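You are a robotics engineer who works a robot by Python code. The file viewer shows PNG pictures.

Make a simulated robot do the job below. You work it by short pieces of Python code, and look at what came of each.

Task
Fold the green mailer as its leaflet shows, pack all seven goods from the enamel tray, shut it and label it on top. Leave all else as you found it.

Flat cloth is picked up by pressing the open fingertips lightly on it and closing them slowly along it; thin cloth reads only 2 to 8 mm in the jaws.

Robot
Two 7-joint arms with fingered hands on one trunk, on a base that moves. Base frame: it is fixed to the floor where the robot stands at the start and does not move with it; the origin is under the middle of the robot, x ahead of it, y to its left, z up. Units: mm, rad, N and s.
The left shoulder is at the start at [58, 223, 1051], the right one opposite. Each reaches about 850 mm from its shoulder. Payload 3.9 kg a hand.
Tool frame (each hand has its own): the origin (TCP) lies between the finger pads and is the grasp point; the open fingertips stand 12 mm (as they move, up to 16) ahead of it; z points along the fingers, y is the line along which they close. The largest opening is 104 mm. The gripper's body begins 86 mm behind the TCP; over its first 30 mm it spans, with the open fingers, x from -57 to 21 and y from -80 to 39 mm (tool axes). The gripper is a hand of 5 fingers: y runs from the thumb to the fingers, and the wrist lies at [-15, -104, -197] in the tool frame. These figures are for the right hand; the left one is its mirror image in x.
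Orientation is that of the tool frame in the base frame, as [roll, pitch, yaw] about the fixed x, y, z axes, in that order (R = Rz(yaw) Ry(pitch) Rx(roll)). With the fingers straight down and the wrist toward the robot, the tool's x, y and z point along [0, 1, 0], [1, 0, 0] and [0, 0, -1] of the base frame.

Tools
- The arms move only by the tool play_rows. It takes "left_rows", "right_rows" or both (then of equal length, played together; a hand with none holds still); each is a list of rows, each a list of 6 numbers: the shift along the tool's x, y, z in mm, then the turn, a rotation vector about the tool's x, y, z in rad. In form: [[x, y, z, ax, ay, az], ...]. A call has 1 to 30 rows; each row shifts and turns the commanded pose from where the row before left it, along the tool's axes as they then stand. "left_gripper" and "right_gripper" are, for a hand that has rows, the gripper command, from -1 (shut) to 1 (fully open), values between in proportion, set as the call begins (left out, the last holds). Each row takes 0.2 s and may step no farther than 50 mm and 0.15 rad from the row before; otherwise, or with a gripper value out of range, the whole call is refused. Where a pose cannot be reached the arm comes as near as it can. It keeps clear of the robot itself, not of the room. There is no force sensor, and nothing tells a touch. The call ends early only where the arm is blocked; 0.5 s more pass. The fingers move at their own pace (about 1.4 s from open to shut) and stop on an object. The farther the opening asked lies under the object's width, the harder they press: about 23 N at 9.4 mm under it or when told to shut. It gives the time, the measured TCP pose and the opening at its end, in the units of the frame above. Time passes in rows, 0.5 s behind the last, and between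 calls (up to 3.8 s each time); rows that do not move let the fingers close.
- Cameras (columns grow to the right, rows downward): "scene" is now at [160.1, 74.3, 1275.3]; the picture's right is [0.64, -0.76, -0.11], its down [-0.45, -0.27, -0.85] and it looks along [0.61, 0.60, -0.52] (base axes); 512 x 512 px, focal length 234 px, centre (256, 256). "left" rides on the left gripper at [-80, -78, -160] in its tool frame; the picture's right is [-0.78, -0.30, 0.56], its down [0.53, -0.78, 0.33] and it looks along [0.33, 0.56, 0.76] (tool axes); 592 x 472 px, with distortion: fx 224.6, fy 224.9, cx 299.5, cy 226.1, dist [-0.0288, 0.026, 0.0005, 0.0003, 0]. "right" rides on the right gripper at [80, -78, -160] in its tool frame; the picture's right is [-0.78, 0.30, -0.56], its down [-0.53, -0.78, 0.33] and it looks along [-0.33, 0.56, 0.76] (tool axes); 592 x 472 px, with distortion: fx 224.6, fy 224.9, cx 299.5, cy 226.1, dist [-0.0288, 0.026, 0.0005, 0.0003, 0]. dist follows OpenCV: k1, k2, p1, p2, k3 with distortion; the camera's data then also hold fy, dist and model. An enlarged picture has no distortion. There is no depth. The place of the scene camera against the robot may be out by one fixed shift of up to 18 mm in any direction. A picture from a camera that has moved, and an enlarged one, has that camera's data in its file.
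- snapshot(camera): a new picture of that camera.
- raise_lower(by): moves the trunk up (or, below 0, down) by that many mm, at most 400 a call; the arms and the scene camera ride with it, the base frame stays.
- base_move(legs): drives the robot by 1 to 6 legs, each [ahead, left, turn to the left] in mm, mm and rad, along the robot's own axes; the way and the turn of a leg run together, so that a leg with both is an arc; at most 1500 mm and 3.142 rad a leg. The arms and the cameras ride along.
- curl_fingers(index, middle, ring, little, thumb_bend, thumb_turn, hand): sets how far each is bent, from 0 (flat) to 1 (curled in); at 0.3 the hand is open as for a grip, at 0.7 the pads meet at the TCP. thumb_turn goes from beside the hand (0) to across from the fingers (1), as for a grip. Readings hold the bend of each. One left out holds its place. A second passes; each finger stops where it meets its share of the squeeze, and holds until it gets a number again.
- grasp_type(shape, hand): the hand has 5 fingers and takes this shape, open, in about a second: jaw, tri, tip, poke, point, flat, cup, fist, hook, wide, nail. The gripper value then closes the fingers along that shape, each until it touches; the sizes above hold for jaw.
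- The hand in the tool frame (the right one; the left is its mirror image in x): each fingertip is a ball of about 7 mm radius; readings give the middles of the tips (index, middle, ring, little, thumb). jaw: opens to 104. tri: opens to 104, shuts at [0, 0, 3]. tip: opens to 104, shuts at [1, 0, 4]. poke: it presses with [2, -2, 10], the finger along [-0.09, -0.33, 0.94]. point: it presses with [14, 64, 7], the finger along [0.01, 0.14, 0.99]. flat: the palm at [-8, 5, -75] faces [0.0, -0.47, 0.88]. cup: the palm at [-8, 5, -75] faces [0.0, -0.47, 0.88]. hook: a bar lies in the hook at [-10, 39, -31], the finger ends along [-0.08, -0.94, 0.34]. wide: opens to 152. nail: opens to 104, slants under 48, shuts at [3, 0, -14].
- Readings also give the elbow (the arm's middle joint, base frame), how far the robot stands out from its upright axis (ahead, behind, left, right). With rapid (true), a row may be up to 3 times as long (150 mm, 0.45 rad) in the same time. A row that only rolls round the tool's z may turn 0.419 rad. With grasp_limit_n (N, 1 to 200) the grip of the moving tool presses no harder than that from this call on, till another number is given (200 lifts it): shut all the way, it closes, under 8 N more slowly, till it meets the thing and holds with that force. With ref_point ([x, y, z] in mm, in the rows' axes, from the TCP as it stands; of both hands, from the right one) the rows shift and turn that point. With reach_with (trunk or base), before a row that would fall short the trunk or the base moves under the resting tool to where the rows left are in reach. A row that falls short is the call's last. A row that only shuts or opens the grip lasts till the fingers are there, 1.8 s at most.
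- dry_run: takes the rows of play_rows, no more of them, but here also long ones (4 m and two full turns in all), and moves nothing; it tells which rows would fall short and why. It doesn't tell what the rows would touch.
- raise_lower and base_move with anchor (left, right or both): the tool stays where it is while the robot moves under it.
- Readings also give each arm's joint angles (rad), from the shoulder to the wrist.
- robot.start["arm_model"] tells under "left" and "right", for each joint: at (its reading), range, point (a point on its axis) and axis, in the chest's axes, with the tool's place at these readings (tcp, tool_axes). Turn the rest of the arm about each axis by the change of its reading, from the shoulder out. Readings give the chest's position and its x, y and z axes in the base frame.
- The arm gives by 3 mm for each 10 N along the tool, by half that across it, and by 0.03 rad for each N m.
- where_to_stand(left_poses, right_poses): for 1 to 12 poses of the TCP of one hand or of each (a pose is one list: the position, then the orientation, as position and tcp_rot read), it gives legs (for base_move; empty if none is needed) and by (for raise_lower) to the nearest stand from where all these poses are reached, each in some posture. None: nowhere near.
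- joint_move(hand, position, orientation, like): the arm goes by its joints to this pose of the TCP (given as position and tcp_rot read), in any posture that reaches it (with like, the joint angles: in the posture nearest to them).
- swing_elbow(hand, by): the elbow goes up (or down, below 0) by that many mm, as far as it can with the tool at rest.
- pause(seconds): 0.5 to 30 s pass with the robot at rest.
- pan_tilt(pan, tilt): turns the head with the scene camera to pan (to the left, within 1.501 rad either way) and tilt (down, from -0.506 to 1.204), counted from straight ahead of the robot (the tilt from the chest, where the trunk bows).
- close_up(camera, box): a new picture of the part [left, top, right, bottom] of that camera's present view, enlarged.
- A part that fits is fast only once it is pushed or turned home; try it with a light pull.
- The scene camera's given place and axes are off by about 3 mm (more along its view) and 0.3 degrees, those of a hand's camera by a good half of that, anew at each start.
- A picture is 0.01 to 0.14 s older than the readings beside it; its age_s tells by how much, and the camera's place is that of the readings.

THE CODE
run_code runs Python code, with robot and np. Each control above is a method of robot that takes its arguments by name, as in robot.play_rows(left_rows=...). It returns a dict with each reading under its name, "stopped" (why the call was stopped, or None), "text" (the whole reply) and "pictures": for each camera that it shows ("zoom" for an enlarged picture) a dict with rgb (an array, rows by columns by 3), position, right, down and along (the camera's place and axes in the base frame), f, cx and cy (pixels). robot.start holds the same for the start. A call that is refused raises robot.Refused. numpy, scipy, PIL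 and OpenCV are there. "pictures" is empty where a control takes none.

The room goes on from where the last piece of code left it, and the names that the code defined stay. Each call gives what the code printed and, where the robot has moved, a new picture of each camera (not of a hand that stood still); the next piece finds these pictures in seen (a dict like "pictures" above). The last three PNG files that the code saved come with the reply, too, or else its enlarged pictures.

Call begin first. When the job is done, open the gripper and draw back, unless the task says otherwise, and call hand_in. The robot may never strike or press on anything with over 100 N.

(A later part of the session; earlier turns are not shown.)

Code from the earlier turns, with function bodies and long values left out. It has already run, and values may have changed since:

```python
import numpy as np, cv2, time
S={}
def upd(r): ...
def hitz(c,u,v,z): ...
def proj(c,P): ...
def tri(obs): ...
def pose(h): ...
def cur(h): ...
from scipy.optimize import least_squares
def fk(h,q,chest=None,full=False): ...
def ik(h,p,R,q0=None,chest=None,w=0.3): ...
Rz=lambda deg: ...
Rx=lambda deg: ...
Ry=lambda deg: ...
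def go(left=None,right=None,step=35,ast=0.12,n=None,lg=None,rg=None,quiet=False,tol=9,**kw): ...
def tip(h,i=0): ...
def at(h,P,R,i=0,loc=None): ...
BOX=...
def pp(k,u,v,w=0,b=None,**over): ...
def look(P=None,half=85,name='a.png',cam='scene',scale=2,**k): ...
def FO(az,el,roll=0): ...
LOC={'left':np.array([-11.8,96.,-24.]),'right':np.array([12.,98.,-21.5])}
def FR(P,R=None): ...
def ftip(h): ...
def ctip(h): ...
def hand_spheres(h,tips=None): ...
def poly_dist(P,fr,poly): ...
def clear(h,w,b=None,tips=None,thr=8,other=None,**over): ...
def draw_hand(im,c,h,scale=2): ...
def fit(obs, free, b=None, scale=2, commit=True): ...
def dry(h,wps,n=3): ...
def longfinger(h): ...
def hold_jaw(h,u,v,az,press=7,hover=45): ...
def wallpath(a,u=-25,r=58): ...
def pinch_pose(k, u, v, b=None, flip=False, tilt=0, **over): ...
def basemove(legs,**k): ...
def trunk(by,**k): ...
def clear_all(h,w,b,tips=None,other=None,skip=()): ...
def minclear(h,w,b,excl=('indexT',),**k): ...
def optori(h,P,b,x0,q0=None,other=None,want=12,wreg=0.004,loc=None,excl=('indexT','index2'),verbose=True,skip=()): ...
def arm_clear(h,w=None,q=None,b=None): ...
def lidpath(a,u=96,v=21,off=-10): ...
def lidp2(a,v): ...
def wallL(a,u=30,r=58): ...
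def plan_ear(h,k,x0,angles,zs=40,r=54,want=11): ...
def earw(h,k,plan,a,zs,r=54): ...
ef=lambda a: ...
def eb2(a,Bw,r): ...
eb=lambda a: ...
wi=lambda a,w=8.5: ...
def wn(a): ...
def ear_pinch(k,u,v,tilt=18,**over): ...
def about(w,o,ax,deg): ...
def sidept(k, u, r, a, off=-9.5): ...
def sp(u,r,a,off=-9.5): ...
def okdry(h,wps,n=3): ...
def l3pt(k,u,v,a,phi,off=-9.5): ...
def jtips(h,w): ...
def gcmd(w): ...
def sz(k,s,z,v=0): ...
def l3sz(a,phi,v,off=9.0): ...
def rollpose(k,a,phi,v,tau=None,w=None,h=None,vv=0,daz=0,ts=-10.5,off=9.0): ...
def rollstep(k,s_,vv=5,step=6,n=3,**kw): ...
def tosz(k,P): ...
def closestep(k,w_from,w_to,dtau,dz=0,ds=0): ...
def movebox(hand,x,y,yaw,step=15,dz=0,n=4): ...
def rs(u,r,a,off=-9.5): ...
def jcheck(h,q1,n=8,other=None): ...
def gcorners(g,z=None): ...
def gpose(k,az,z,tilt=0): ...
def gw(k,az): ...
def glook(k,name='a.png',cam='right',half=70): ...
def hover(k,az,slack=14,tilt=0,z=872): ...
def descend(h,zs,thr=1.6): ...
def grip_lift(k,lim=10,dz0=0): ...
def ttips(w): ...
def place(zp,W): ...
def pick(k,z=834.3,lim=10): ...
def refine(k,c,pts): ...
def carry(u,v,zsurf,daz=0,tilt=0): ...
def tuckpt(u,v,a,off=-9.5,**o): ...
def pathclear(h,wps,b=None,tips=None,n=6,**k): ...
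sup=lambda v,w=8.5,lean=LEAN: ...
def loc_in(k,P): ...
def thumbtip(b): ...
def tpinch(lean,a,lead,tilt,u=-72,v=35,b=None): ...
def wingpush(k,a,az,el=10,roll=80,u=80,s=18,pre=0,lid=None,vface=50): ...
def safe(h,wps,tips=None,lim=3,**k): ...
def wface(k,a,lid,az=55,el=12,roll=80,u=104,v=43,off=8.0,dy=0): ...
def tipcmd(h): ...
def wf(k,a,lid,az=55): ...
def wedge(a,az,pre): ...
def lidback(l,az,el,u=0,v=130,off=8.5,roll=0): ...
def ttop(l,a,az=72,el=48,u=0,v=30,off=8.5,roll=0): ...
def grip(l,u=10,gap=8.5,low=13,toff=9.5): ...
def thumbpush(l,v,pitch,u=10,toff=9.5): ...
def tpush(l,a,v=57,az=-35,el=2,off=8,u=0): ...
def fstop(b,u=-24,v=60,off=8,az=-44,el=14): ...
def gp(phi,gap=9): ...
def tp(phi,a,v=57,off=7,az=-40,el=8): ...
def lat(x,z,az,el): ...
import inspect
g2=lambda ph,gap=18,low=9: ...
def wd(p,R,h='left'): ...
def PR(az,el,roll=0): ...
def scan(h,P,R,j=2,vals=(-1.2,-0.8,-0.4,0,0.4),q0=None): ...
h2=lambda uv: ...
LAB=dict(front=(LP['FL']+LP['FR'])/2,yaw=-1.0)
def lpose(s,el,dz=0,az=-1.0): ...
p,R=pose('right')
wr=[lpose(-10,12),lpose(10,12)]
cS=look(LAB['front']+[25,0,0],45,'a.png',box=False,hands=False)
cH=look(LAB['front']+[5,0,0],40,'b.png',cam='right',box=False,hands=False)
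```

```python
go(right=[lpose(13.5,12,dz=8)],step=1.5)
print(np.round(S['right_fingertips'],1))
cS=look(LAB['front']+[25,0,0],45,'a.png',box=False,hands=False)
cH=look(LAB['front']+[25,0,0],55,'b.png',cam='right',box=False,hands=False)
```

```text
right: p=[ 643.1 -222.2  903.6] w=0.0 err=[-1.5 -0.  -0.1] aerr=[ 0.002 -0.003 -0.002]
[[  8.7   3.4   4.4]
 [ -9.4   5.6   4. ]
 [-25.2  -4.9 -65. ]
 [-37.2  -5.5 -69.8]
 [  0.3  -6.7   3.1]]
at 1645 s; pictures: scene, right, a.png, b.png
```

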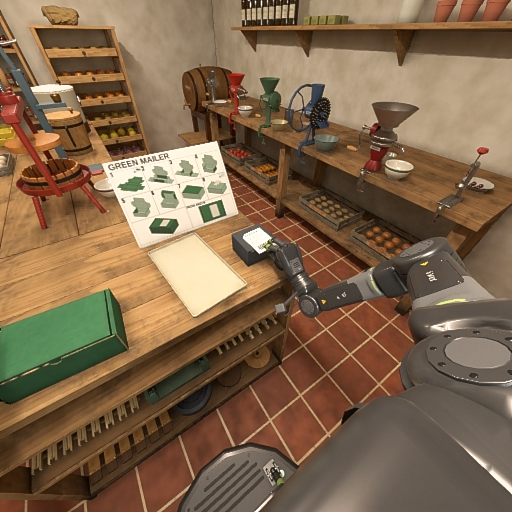

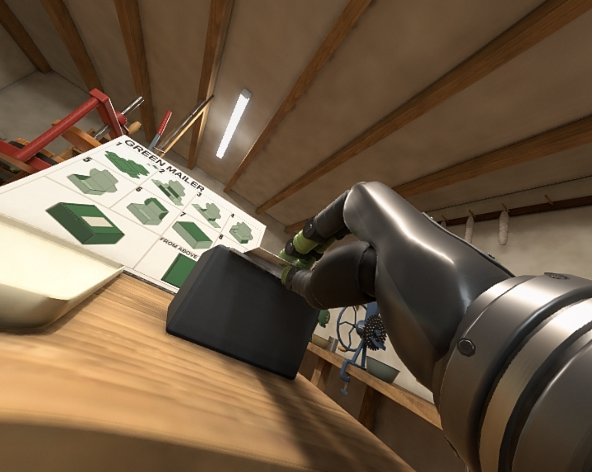

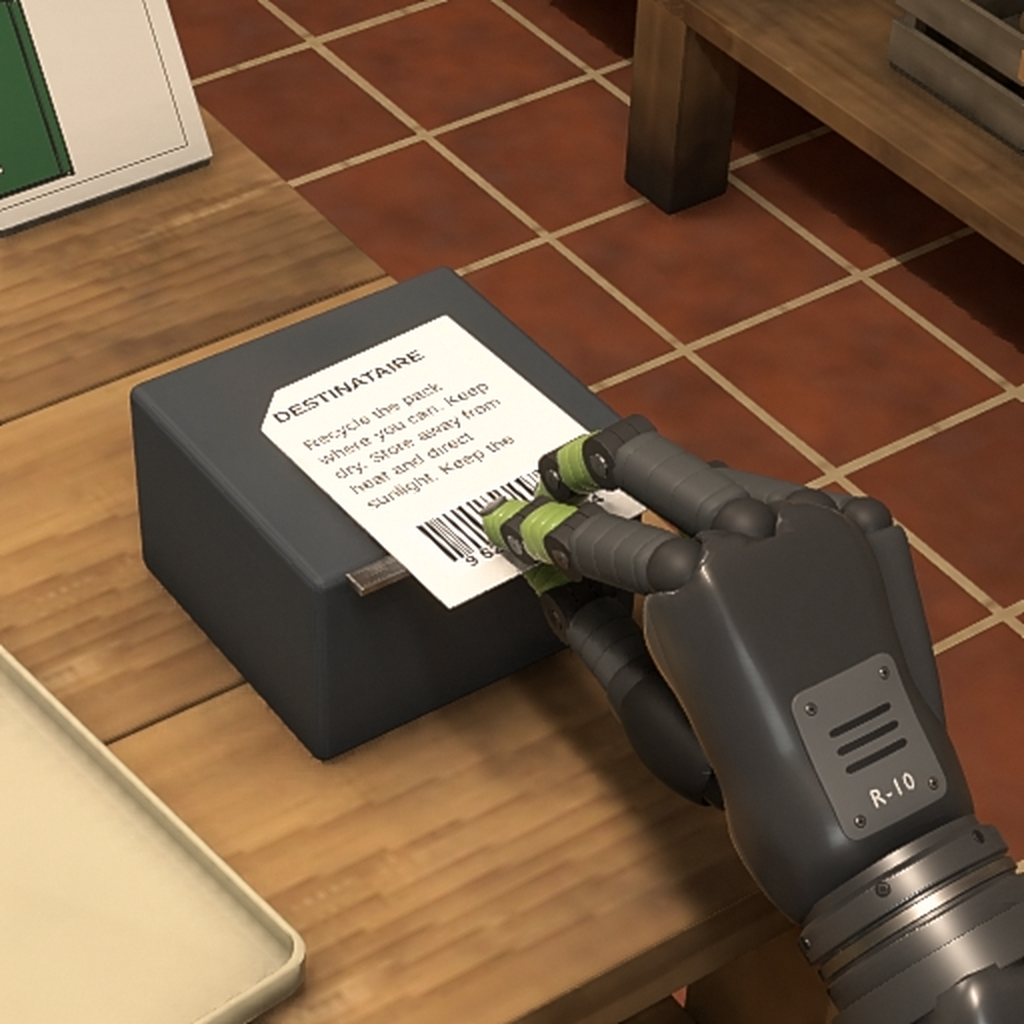

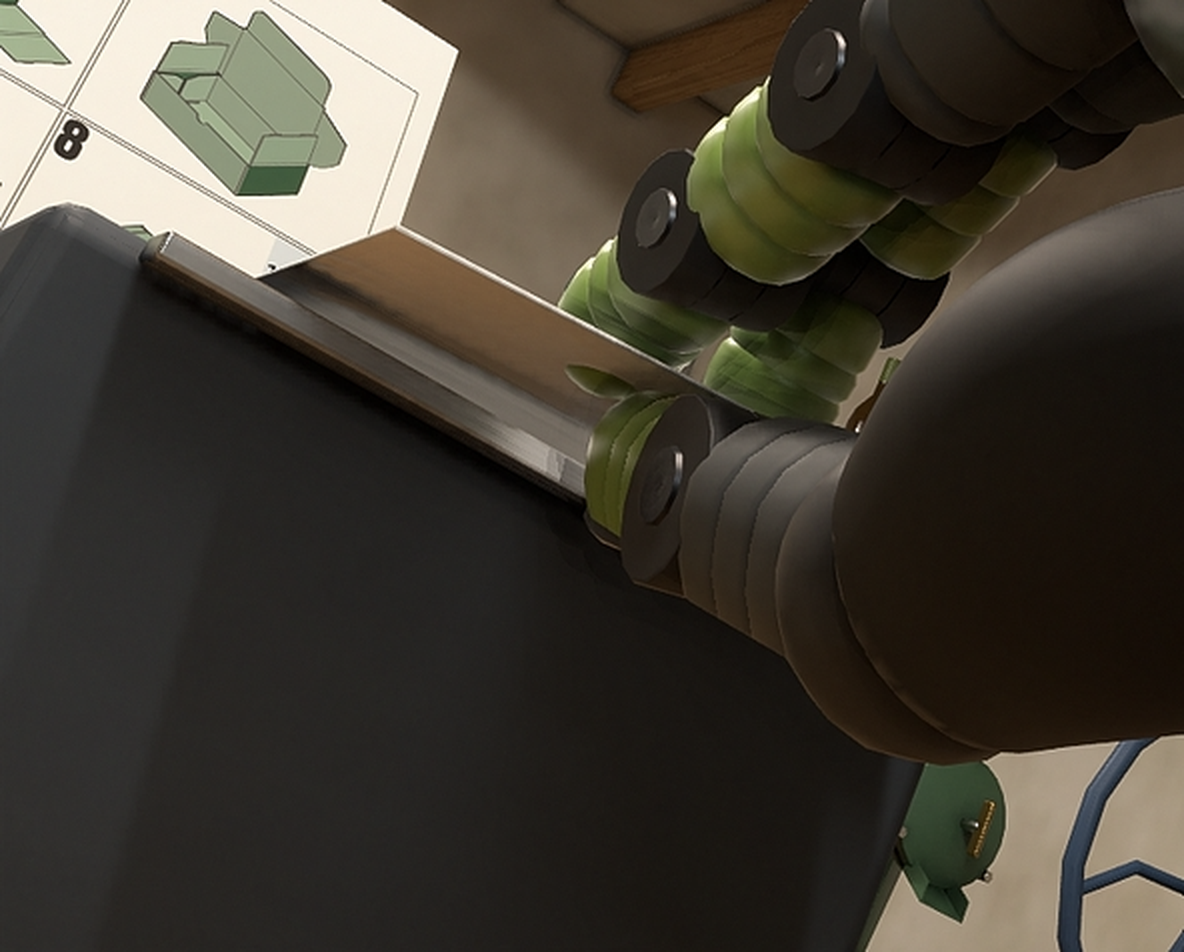

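```python
go(right=[lpose(13.5,12,dz=30)],step=3)
go(right=[lpose(13.5,14,dz=70)],step=8)
print(np.round(S['right_fingertips'],1),np.round(S['right_joint angles'],2))
P=pose('right')[0]
cS=look(P+[40,0,-10],45,'a.png',box=False,hands=False)
cH=look(P+[40,0,-10],65,'b.png',cam='right',box=False,hands=False)
```

```text
right: p=[ 644.2 -223.3  927.1] w=0.0 err=[-0.4 -1.1  1.4] aerr=[ 0.002 -0.003 -0.002]
right: p=[ 643.2 -223.1  965.6] w=0.0 err=[-1.4 -0.9 -0.2] aerr=[-0.001 -0.     0.002]
[[  8.6   2.9   3.3]
 [ -7.8   6.    3.9]
 [-25.2  -4.9 -65. ]
 [-37.2  -5.5 -69.8]
 [ -0.2  -6.7   2. ]] [ 0.95  1.23 -1.77  1.63 -1.36 -1.29  2.72]
at 1649 s; pictures: scene, right, a.png, b.png
```

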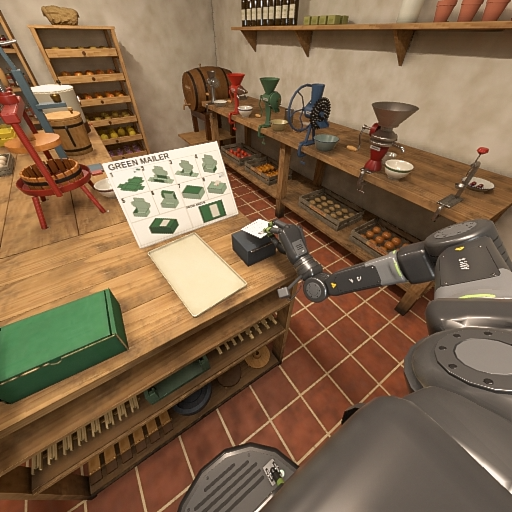

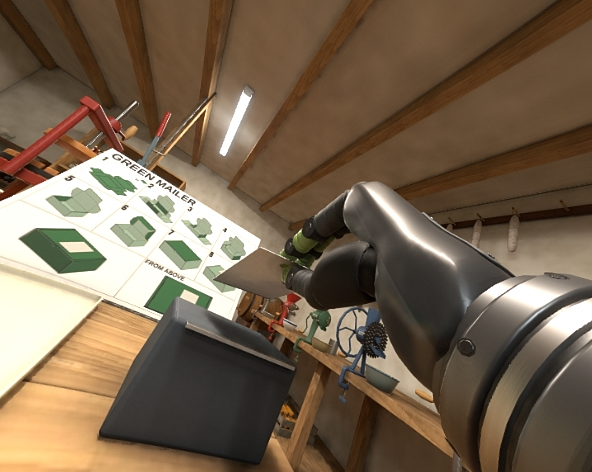

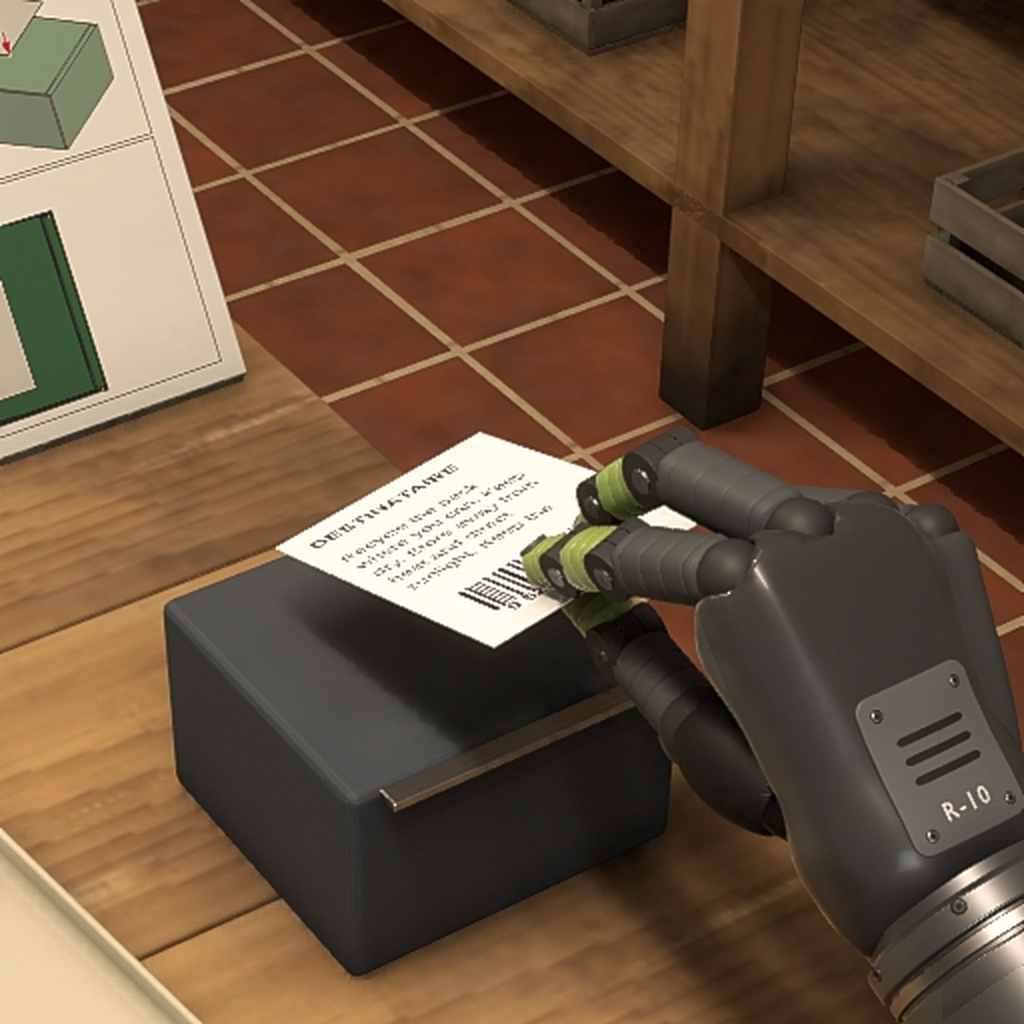

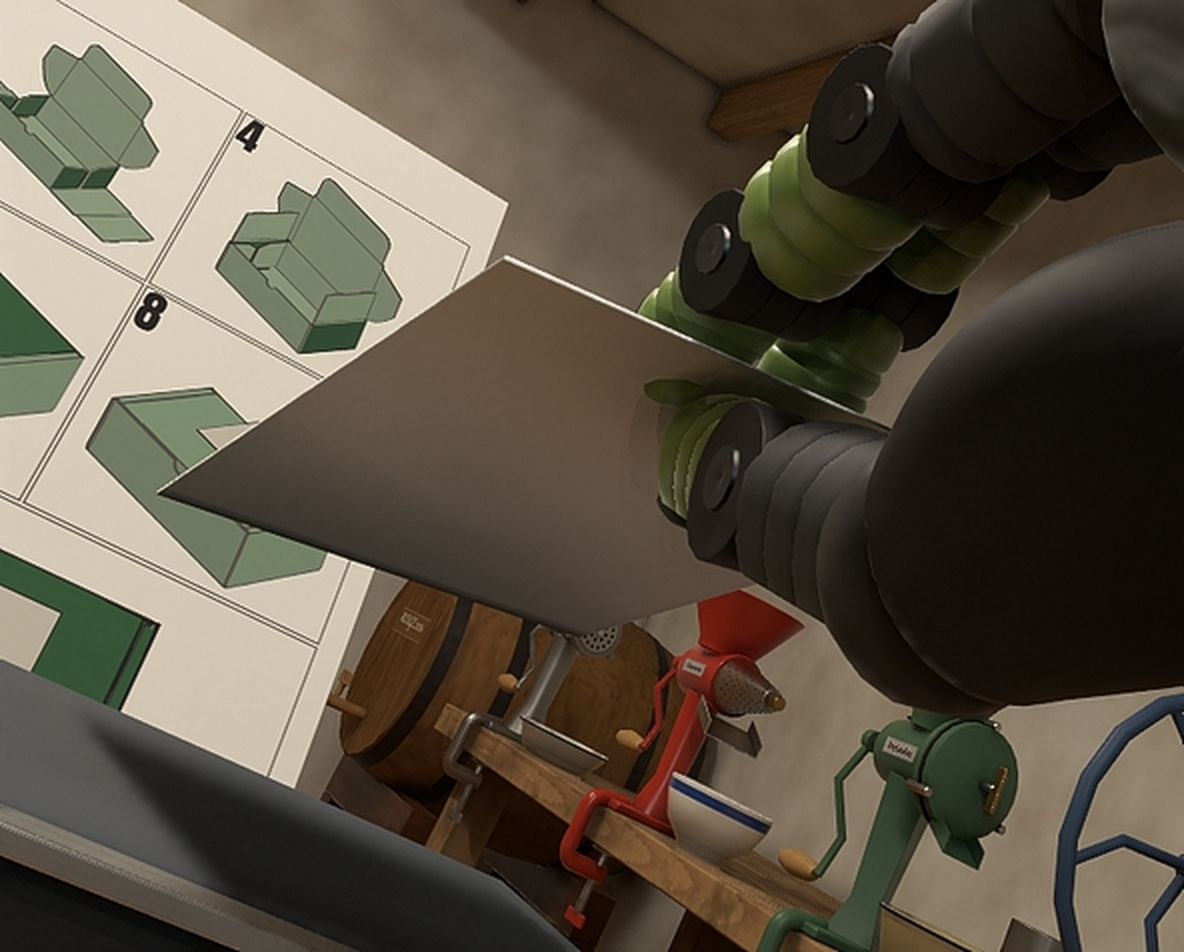

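```python
LC={'FL':np.array([-57.3,38,0]),'FR':np.array([-57.3,-38,0]),'BR':np.array([57.3,-38,0]),'BL':np.array([57.3,38,0])}
def fitlab(obs,x0):
    def f(x):
        R=Rz(x[3])@Ry(x[4])@Rx(x[5]); out=[]
        for c,uv,k in obs:
            P=x[:3]+R@LC[k]; z=(P-c['position'])@c['along']; out+=list((proj(c,P)[0]-h2(uv))*z/c['f'])
        return np.array(out)
    s=least_squares(f,np.array(x0,float)); x=s.x
    print('label',x.round(1),'res',np.linalg.norm(s.fun.reshape(-1,2),axis=1).round(1))
    return x[:3],Rz(x[3])@Ry(x[4])@Rx(x[5])
lp,lR=fitlab([(cS,(494,647),'FL'),(cS,(697,525),'FR'),(cS,(481,432),'BR'),(cS,(276,548),'BL'),(cH,(505,256),'FL'),(cH,(159,492),'BL'),(cH,(577,637),'BR')],[690,-220,950,0,15,0])
p,R=pose('right')
LT=(R.T@(lp-p),R.T@lR); print(LT[0].round(1), (LT[0]+LT[1]@[-57.3,0,0]).round(1)); print(LT[1].round(3))
def labpose(tilt,dz=0,u=-20,v=74.25,dyaw=0):
    # far edge of the label on the lid
    far=pp('lid',u,v-57.3,-1.9)+[0,0,dz]; Rl=Rz(BOX['yaw']+dyaw)@Ry(tilt)
    c=far-Rl@[57.3,0,0]; R=Rl@LT[1].T; return (c-R@LT[0],R)
TW=ttips(0)
for t in (12,15,18,22,26):
    w=labpose(t); print(t,w[0].round(1),minclear('right',w,BOX,excl=(),tips=TW),minclear('right',w,BOX,excl=(),tips=ttips(16))[0])
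```

```text
label [ 688.7 -218.1  950.5   -0.3   18.    -7.3] res [0.7 5.4 1.  1.5 2.9 2.1 1.6]
[ 5.7 -3.6 47.7] [ 5.2  0.4 -9.4]
[[ 0.01   0.992  0.129]
 [-0.069 -0.128  0.989]
 [ 0.998 -0.019  0.068]]
12 [637.2 337.  922.1] [(-10.5, 'F:thumb2'), (-9.0, 'tuck:thumb2'), (-8.8, 'lid:thumb2')] (-10.6, 'tuck:thumb2')
15 [638.4 336.9 927.5] [(-7.7, 'F:thumb2'), (-6.1, 'lid:thumb2'), (-6.1, 'tuck:thumb2')] (-10.6, 'tuck:thumb2')
18 [640.  336.8 932.8] [(-2.0, 'F:thumb1'), (-1.3, 'lid:thumb2'), (-1.3, 'tuck:thumb2')] (-6.6, 'F:thumb2')
22 [642.5 336.7 939.7] [(6.8, 'F:thumb1'), (7.4, 'lid:thumb2'), (7.4, 'tuck:thumb2')] (2.8, 'lid:thumb2')
26 [645.4 336.5 946.4] [(15.9, 'lid:thumb1'), (15.9, 'tuck:thumb1'), (16.2, 'F:thumb1')] (11.4, 'lid:thumb2')
at 1649 s; pictures: none, as the robot has not moved
```

```python
r=basemove([[0,170,0]])
upd(robot.pan_tilt(pan=0,tilt=0.75))
print(np.round(S['right_fingertips'],1))
w=labpose(24,dz=35)
p,R=cur('right')
wr=[(np.array([635,150,985.]),w[1]),w]
try: safe('right',wr,tips=TW); print('ok')
except Exception as e: print(e)
q=np.array(S['right_joint angles'])
for ww in wr:
    q,e=ik('right',*ww,q0=q); print(q.round(2),round(e,1),fk('right',q,full=True)[2][3].round())
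c=look(np.array([680,358,880]),95,'a.png')
```

```text
None [118.2 366.5   0. ] -0.001
left: p=[590.  621.1 950. ] w=51.0
right: p=[642.5 -53.8 966.4] w=0.0
[[  8.6   2.9   3.3]
 [ -8.5   6.4   2.7]
 [-25.2  -4.9 -65. ]
 [-37.2  -5.5 -69.8]
 [ -0.2  -7.1   1.1]]
right [(94.4, 'R:thumb1'), (45.3, 'lid:thumb1')]
ok
[ 0.95  0.87 -1.7   1.99 -0.99 -1.55  2.07] 0.0 [ 319.  -97. 1071.]
[ 0.92  0.31 -1.67  1.72 -0.95 -1.71  1.83] 0.0 [ 387.   58. 1012.]
at 1652 s; pictures: scene, right, left, a.png
```

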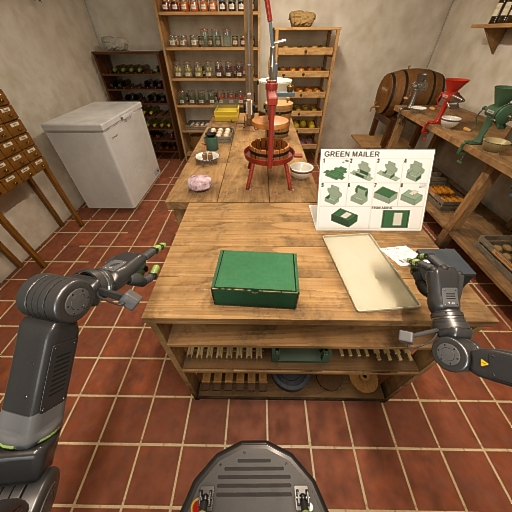

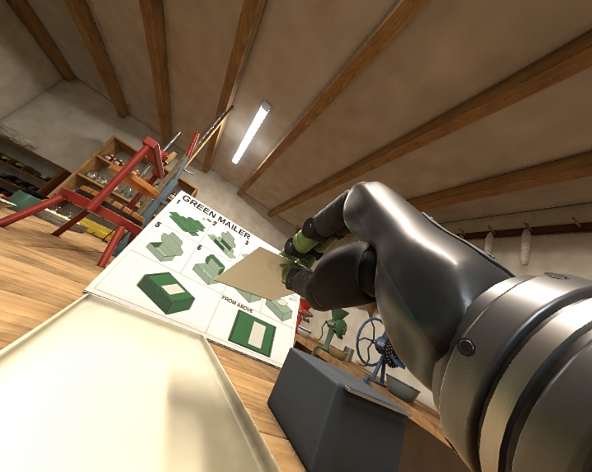

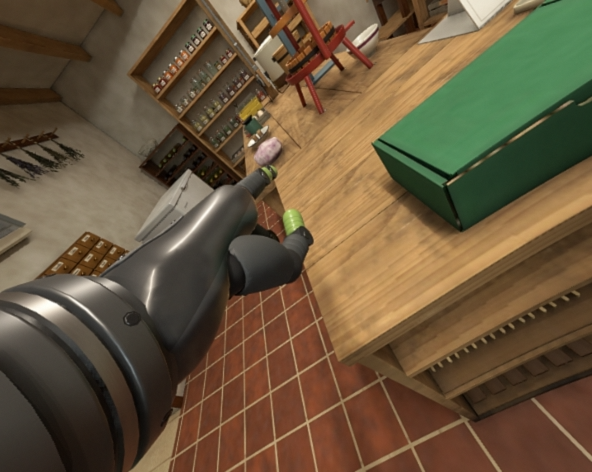

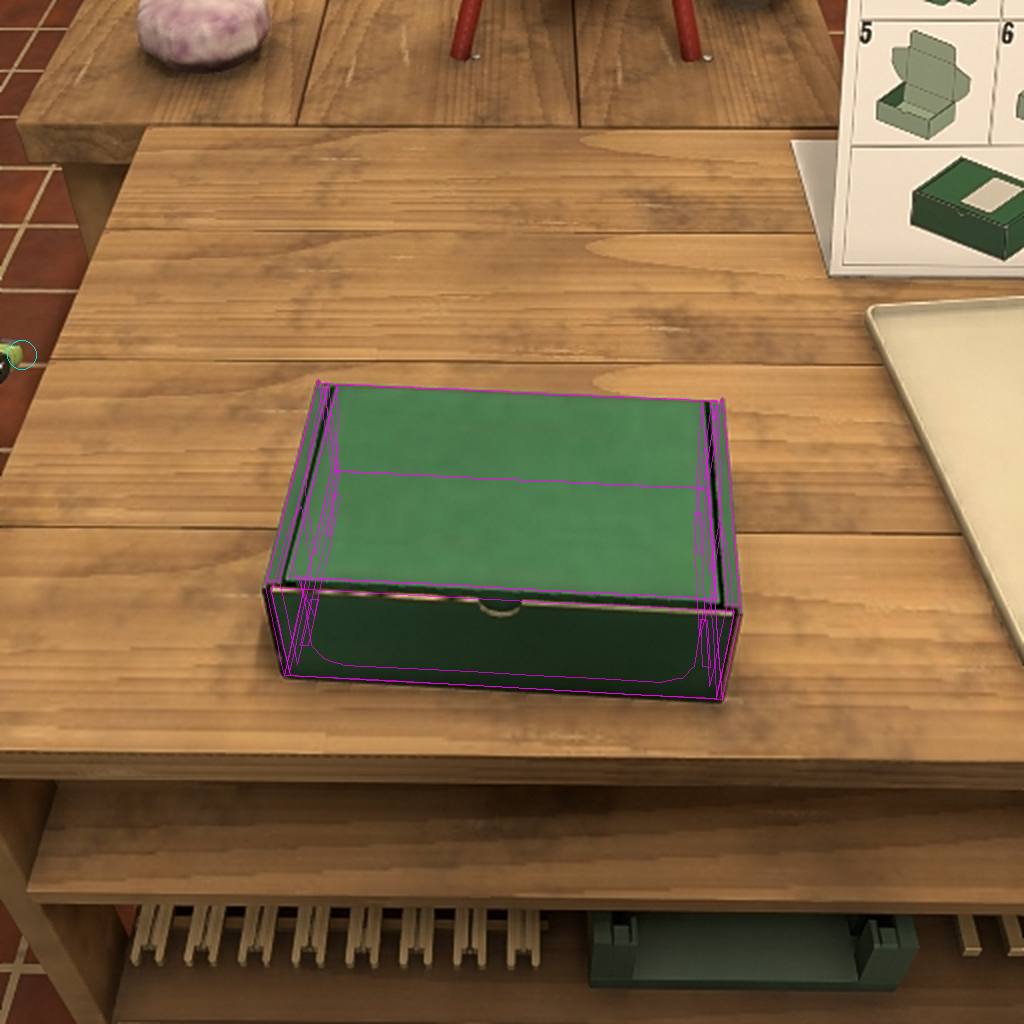

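```python
go(right=wr,step=25)
print(np.round(S['right_joint angles'],2))
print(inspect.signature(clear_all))
wR=labpose(24)
far=pp('lid',-20,74.25-57.3,-1.9); Rl=Rz(BOX['yaw'])@Ry(24)
PT=far+Rl@np.array([-14,0,7.5]); print(PT)
for az,el in ((-55,50),(-70,45),(-45,55),(-80,40)):
    w=at('left',PT,FO(az,el,0),loc=LOC['left'])
    q,e=ik('left',*w)
    print(az,el,w[0].round(),minclear('left',w,BOX,other=wR),q.round(2),round(e,1))
P=pose('right')[0]
cS=look(P+[40,0,-25],55,'a.png',box=False,hands=False)
cH=look(P+[40,0,-20],65,'b.png',cam='right',box=False,hands=False)
```

```text
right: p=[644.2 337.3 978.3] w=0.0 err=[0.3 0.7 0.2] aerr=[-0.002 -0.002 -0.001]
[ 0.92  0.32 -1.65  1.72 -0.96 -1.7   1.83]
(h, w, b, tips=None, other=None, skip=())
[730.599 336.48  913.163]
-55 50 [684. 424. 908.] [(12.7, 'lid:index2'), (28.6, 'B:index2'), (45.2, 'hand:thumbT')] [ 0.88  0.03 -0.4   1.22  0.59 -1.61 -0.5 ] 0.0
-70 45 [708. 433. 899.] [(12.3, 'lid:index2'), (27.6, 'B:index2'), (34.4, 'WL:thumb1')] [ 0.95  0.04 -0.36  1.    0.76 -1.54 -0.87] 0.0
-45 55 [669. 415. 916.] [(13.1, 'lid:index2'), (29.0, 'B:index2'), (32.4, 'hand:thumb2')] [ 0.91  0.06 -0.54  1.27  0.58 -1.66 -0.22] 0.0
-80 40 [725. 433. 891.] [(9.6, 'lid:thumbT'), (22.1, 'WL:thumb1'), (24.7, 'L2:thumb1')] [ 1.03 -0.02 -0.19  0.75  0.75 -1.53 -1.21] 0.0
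at 1657 s; pictures: scene, right, a.png, b.png
```

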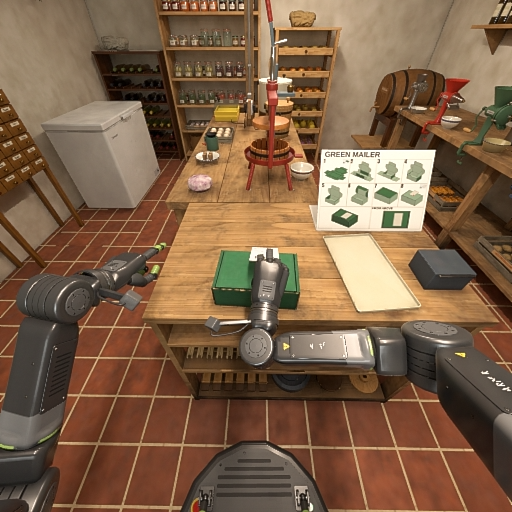

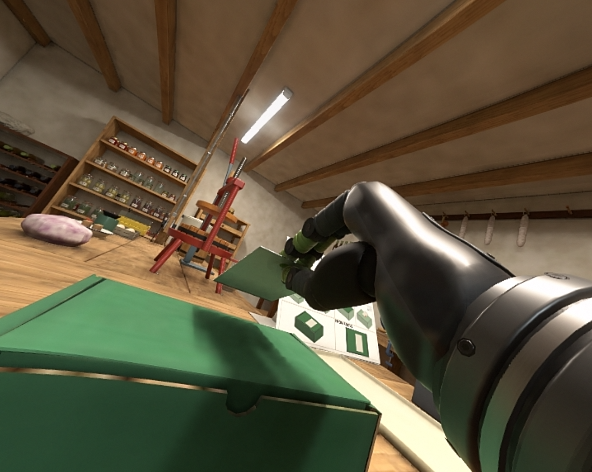

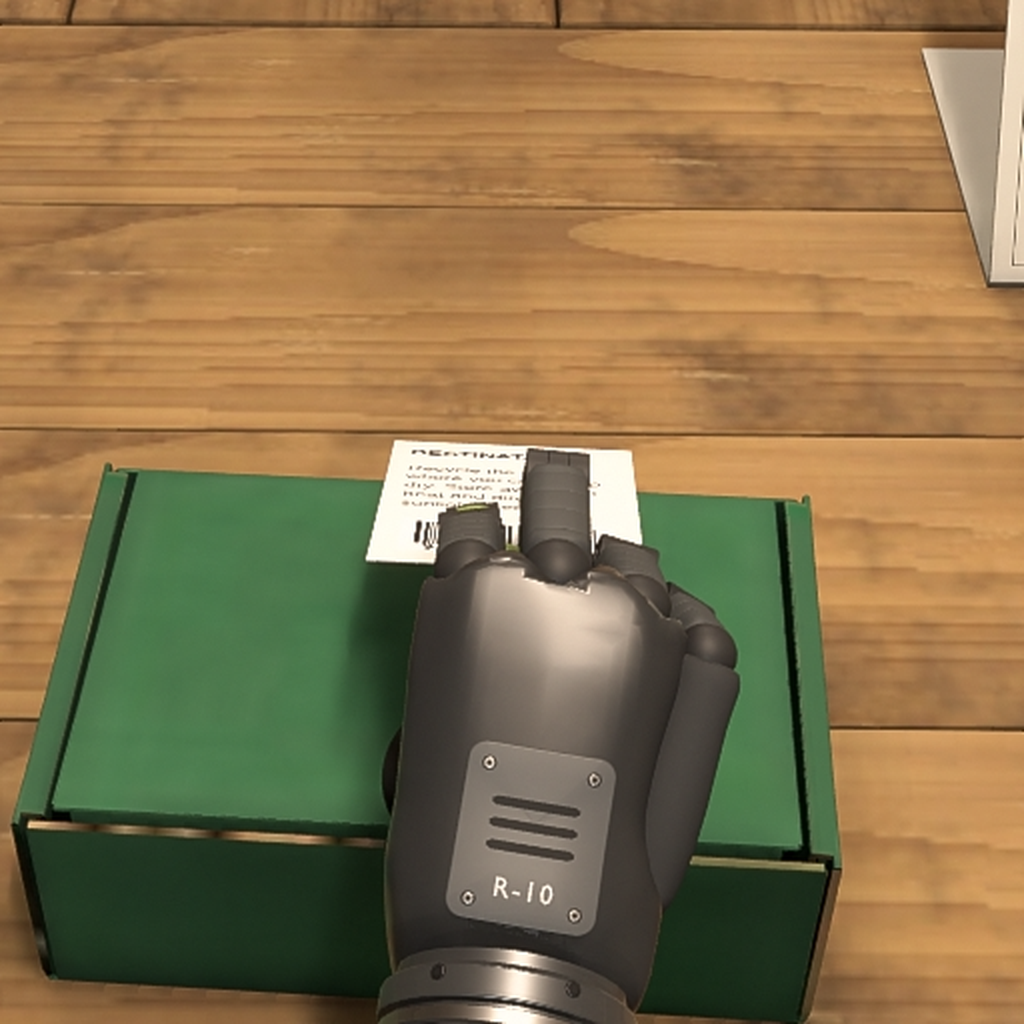

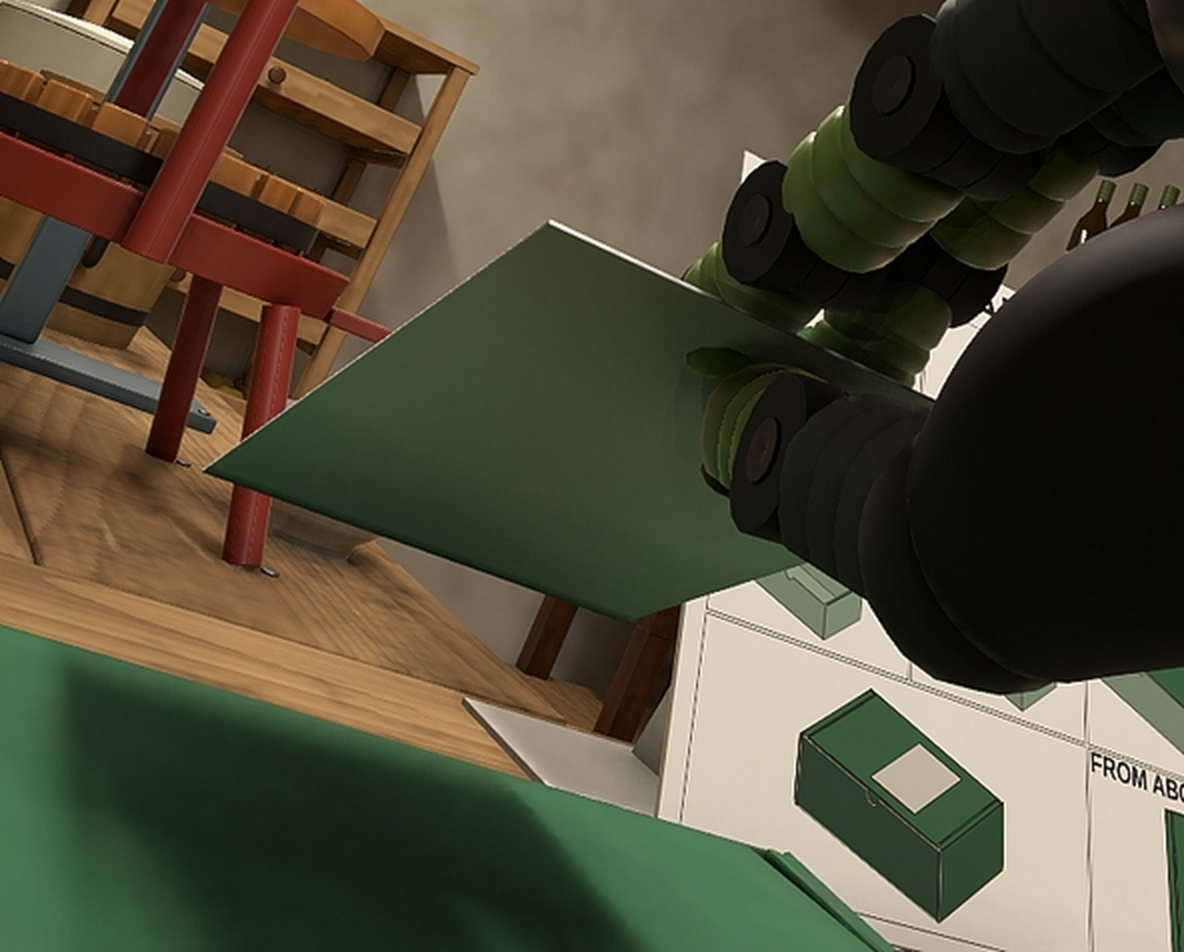

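```python
lp,lR=fitlab([(cS,(365,561),'FL'),(cS,(632,450),'BR'),(cS,(395,440),'BL'),(cH,(549,221),'FL'),(cH,(203,470),'BL'),(cH,(632,622),'BR')],[690,337,960,0,24,0])
p,R=pose('right'); LT=(R.T@(lp-p),R.T@lR); print(LT[0].round(1), (LT[0]+LT[1]@[-57.3,0,0]).round(1))
fit([(cS,(28,825),'F',116.2,78.5),(cS,(826,868),'F',-116.2,78.5),(cS,(54,809),'lid',107.5,148.5),(cS,(801,848),'lid',-107.5,148.5),(cS,(137,472),'lid',107.5,0),(cS,(777,501),'lid',-107.5,0)],['x','y','yaw','lid'])
print(labpose(24)[0].round(1))
FL_=FO(-55,50,0)
def lfin(P): return at('left',np.array(P,float),FL_,loc=LOC['left'])
wl=[at('left',np.array([720,540,1010.]),FO(-30,35,0),loc=LOC['left']),lfin([735,410,965])]
safe('left',wl,other=cur('right'))
go(left=wl)
print(np.round(S['left_joint angles'],2),np.round(S['left_fingertips'],1),LOC['left'])
```

```text
label [684.7 338.4 959.6  -3.8  24.8  -0. ] res [0.9 1.2 1.3 1.  0.8 1.6]
[ 4.  -4.3 44.2] [  3.7   0.6 -12.9]
{'x': 681.09, 'y': 359.28, 'yaw': -3.6, 'lid': 87.83} res mm [0.7 0.7 1.4 1.1 1.6 1.8]
[645.9 337.7 942. ]
left [(119.4, 'L2:indexT'), (58.7, 'lid:indexT')]
left: p=[684.9 499.7 959.9] w=51.0 err=[-3.   2.   0.3] aerr=[ 0.    -0.001 -0.003]
[ 0.96  0.24 -0.45  1.31  0.82 -1.7  -0.48] [[-11.9  96.9 -23.7]
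 [ 10.6  -7.5 -56.9]
 [ 25.   -9.6 -62.7]
 [ 37.   -9.6 -67.5]
 [-17.5  30.  -26.9]] [-11.8  96.  -24. ]
at 1660 s; pictures: scene, left
```

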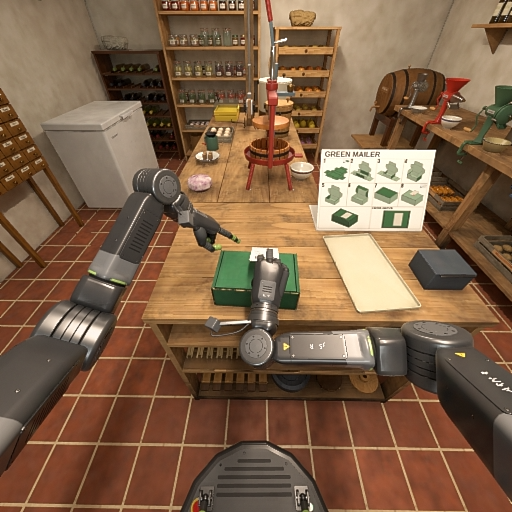

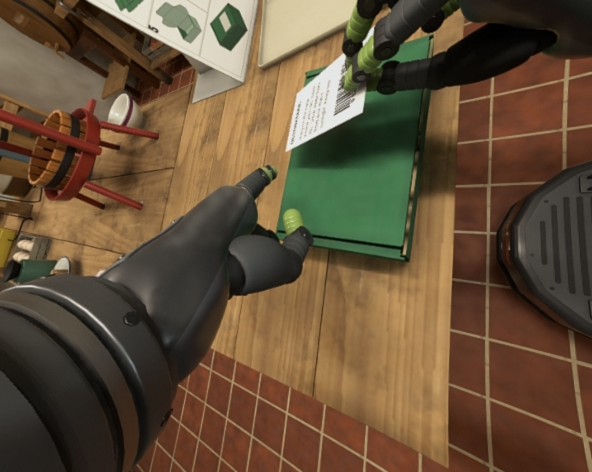

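```python
w=labpose(23,dz=5)
print(minclear('right',labpose(23),BOX,excl=(),tips=TW))
go(right=[w],step=6)
cS=look([700,338,915],50,'a.png',box=False,hands=False)
cLf=look([670,338,915],70,'b.png',cam='left',box=False,hands=False)
cH=look([700,338,915],65,'c.png',cam='right',box=False,hands=False)
```

```text
[(6.7, 'lid:thumb1'), (6.7, 'tuck:thumb1'), (6.9, 'F:thumb1')]
right: p=[646.4 337.9 944.2] w=0.0 err=[ 1.2  0.2 -1.2] aerr=[-0.001  0.002  0.002]
at 1661 s; pictures: scene, right, a.png, b.png, c.png
```

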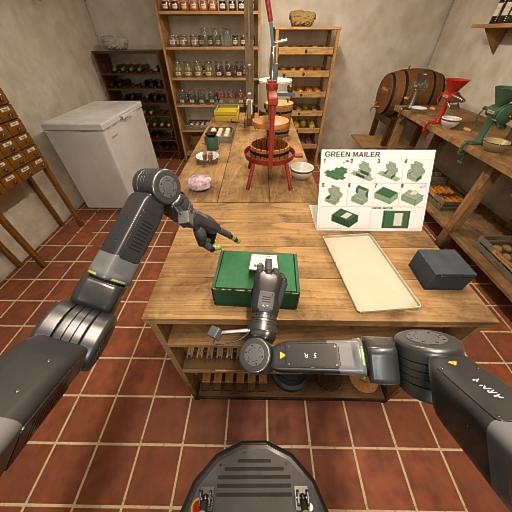

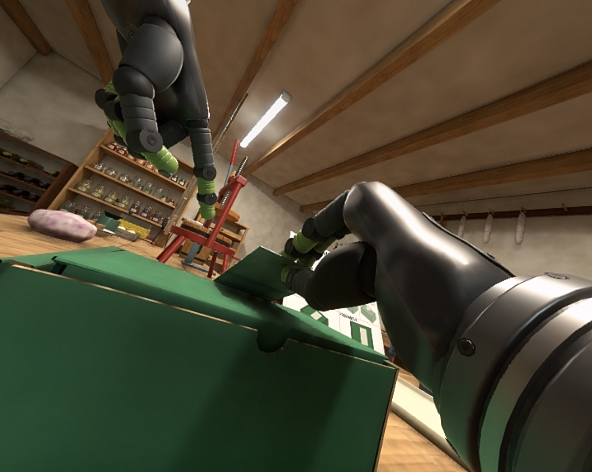

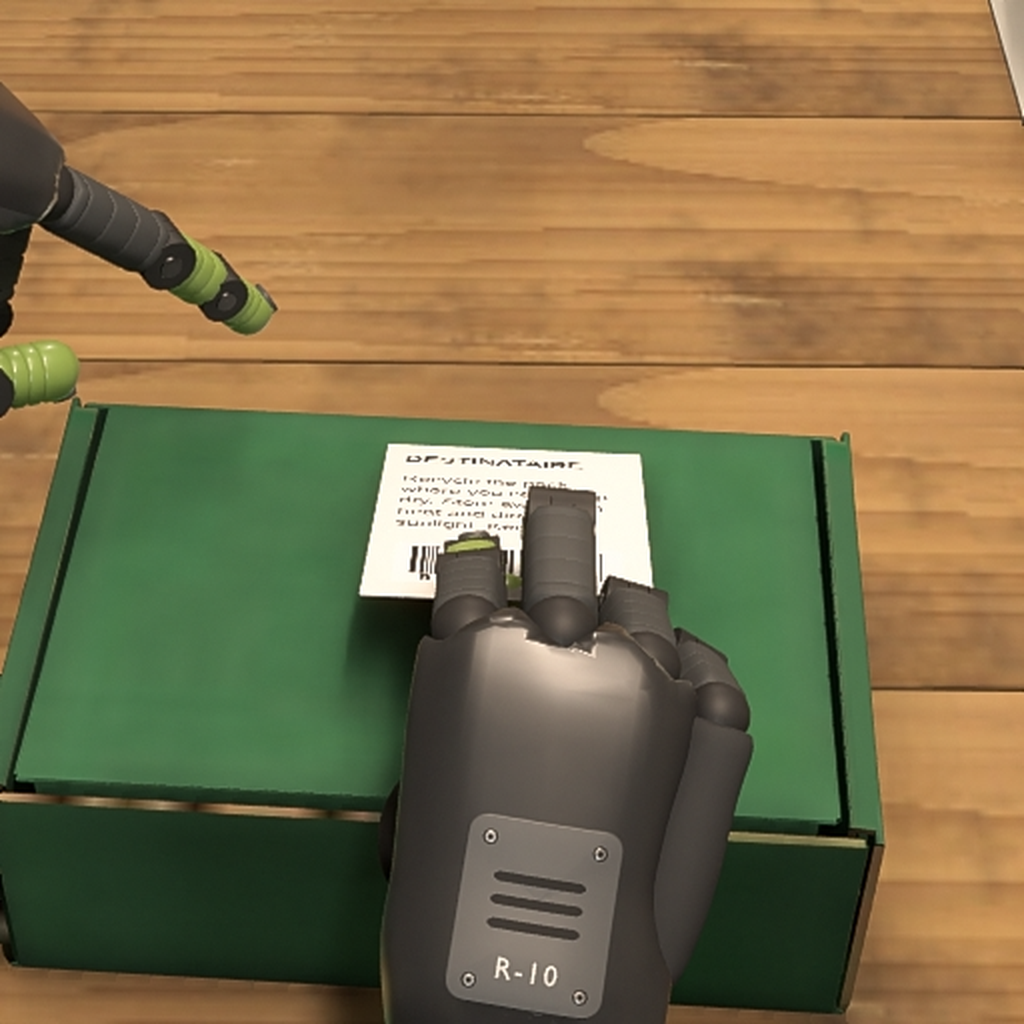

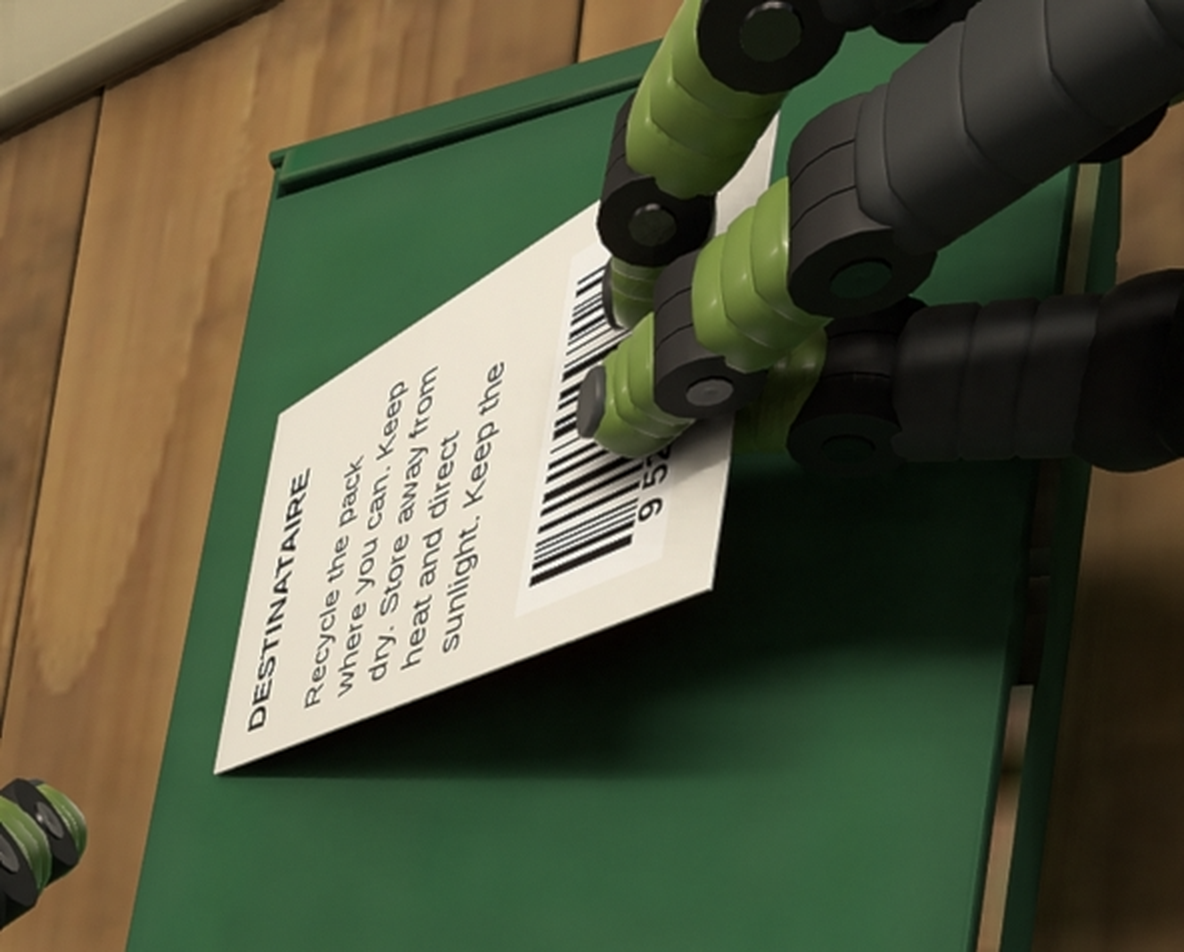

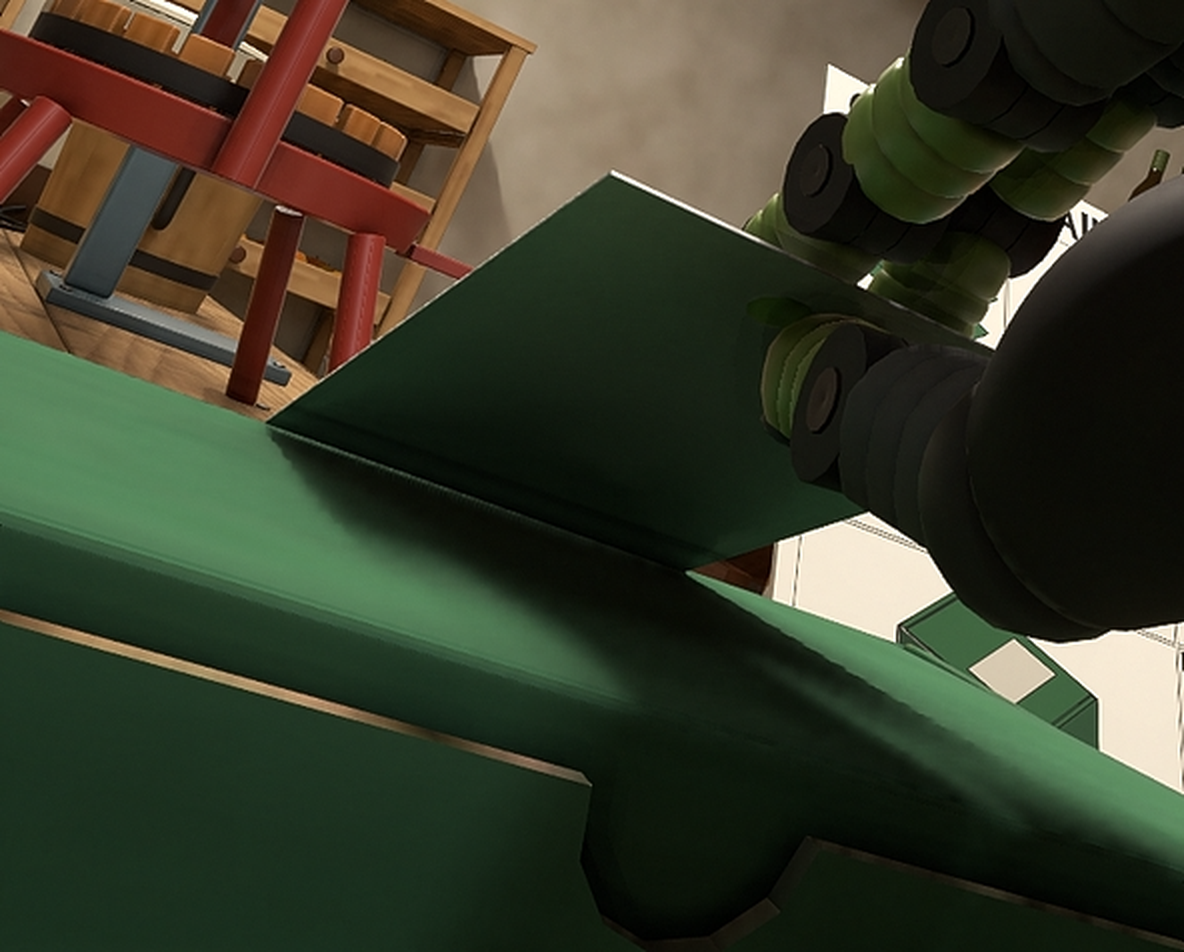

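```python
lp,lR=fitlab([(cS,(360,595),'FL'),(cS,(640,454),'BR'),(cS,(388,444),'BL'),(cLf,(712,589),'FL'),(cLf,(215,773),'BL'),(cLf,(279,414),'BR'),(cH,(613,171),'FL'),(cH,(266,422),'BL'),(cH,(688,571),'BR')],[690,337,925,0,24,0])
for k in LC: print(k,np.round(loc_in('lid',lp+lR@LC[k]),1))
for uv in ((388,444),(640,454),(108,408),(812,440)):
    print(np.round(loc_in('lid',hitz(cS,*h2(uv),901.0)),1))
P,e=tri([(cS,*h2((252,312))),(cLf,*h2((42,822)))]); print('tip',P.round(1),e, np.round(tip('left'),1))
```

```text
label [689.7 339.4 925.4  -3.2  23.7   0.3] res [1.  1.1 1.6 2.  0.4 1.2 1.6 1.4 2. ]
FL [ 18.4 120.  -47.7]
FR [-57.6 119.6 -47.3]
BR [-56.9  13.7  -3.6]
BL [19.1 14.1 -3.9]
[20.7 13.3 -2.4]
[-56.   12.6  -2.4]
[108.4   3.   -2.6]
[-108.3    2.9   -2.6]
tip [728.7 412.7 968.6] [0.7820699084965383, 0.7820699084965123] [732.2 411.3 964.8]
at 1661 s; pictures: none, as the robot has not moved
```

```python
p,R=cur('right')
D=Rz(BOX['yaw'])@np.array([-5.5,-1,0])
go(right=[(p+D,R),(p+D+[0,0,-3],R)],step=2)
far=lp+lR@[57.3,0,0]+D+[0,0,-2]
PT=far+lR@np.array([-12,0,7.3]); OFF=np.array([-3.5,1.4,3.5]); print(PT)
wl=[lfin(PT-OFF+[2,15,35]),lfin(PT-OFF+[0,0,9])]
safe('left',wl,other=cur('right'))
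go(left=wl,step=10)
cS=look([715,338,915],40,'a.png',box=False,hands=False)
cLf=look([700,338,915],60,'b.png',cam='left',box=False,hands=False)
print(np.round(tip('left'),1))
```

```text
right: p=[639.2 337.7 943.1] w=0.0 err=[-0.4  0.6  0.7] aerr=[-0.001  0.002  0.002]
[728.446 336.232 911.886]
left [(37.1, 'lid:indexT'), (11.1, 'lid:indexT')]
left: p=[682.8 421.7 914.1] w=51.0 err=[-2.1 -0.9  2.1] aerr=[ 0.    -0.001 -0.003]
[730.  333.1 919.1]
at 1667 s; pictures: scene, right, left, a.png, b.png
```

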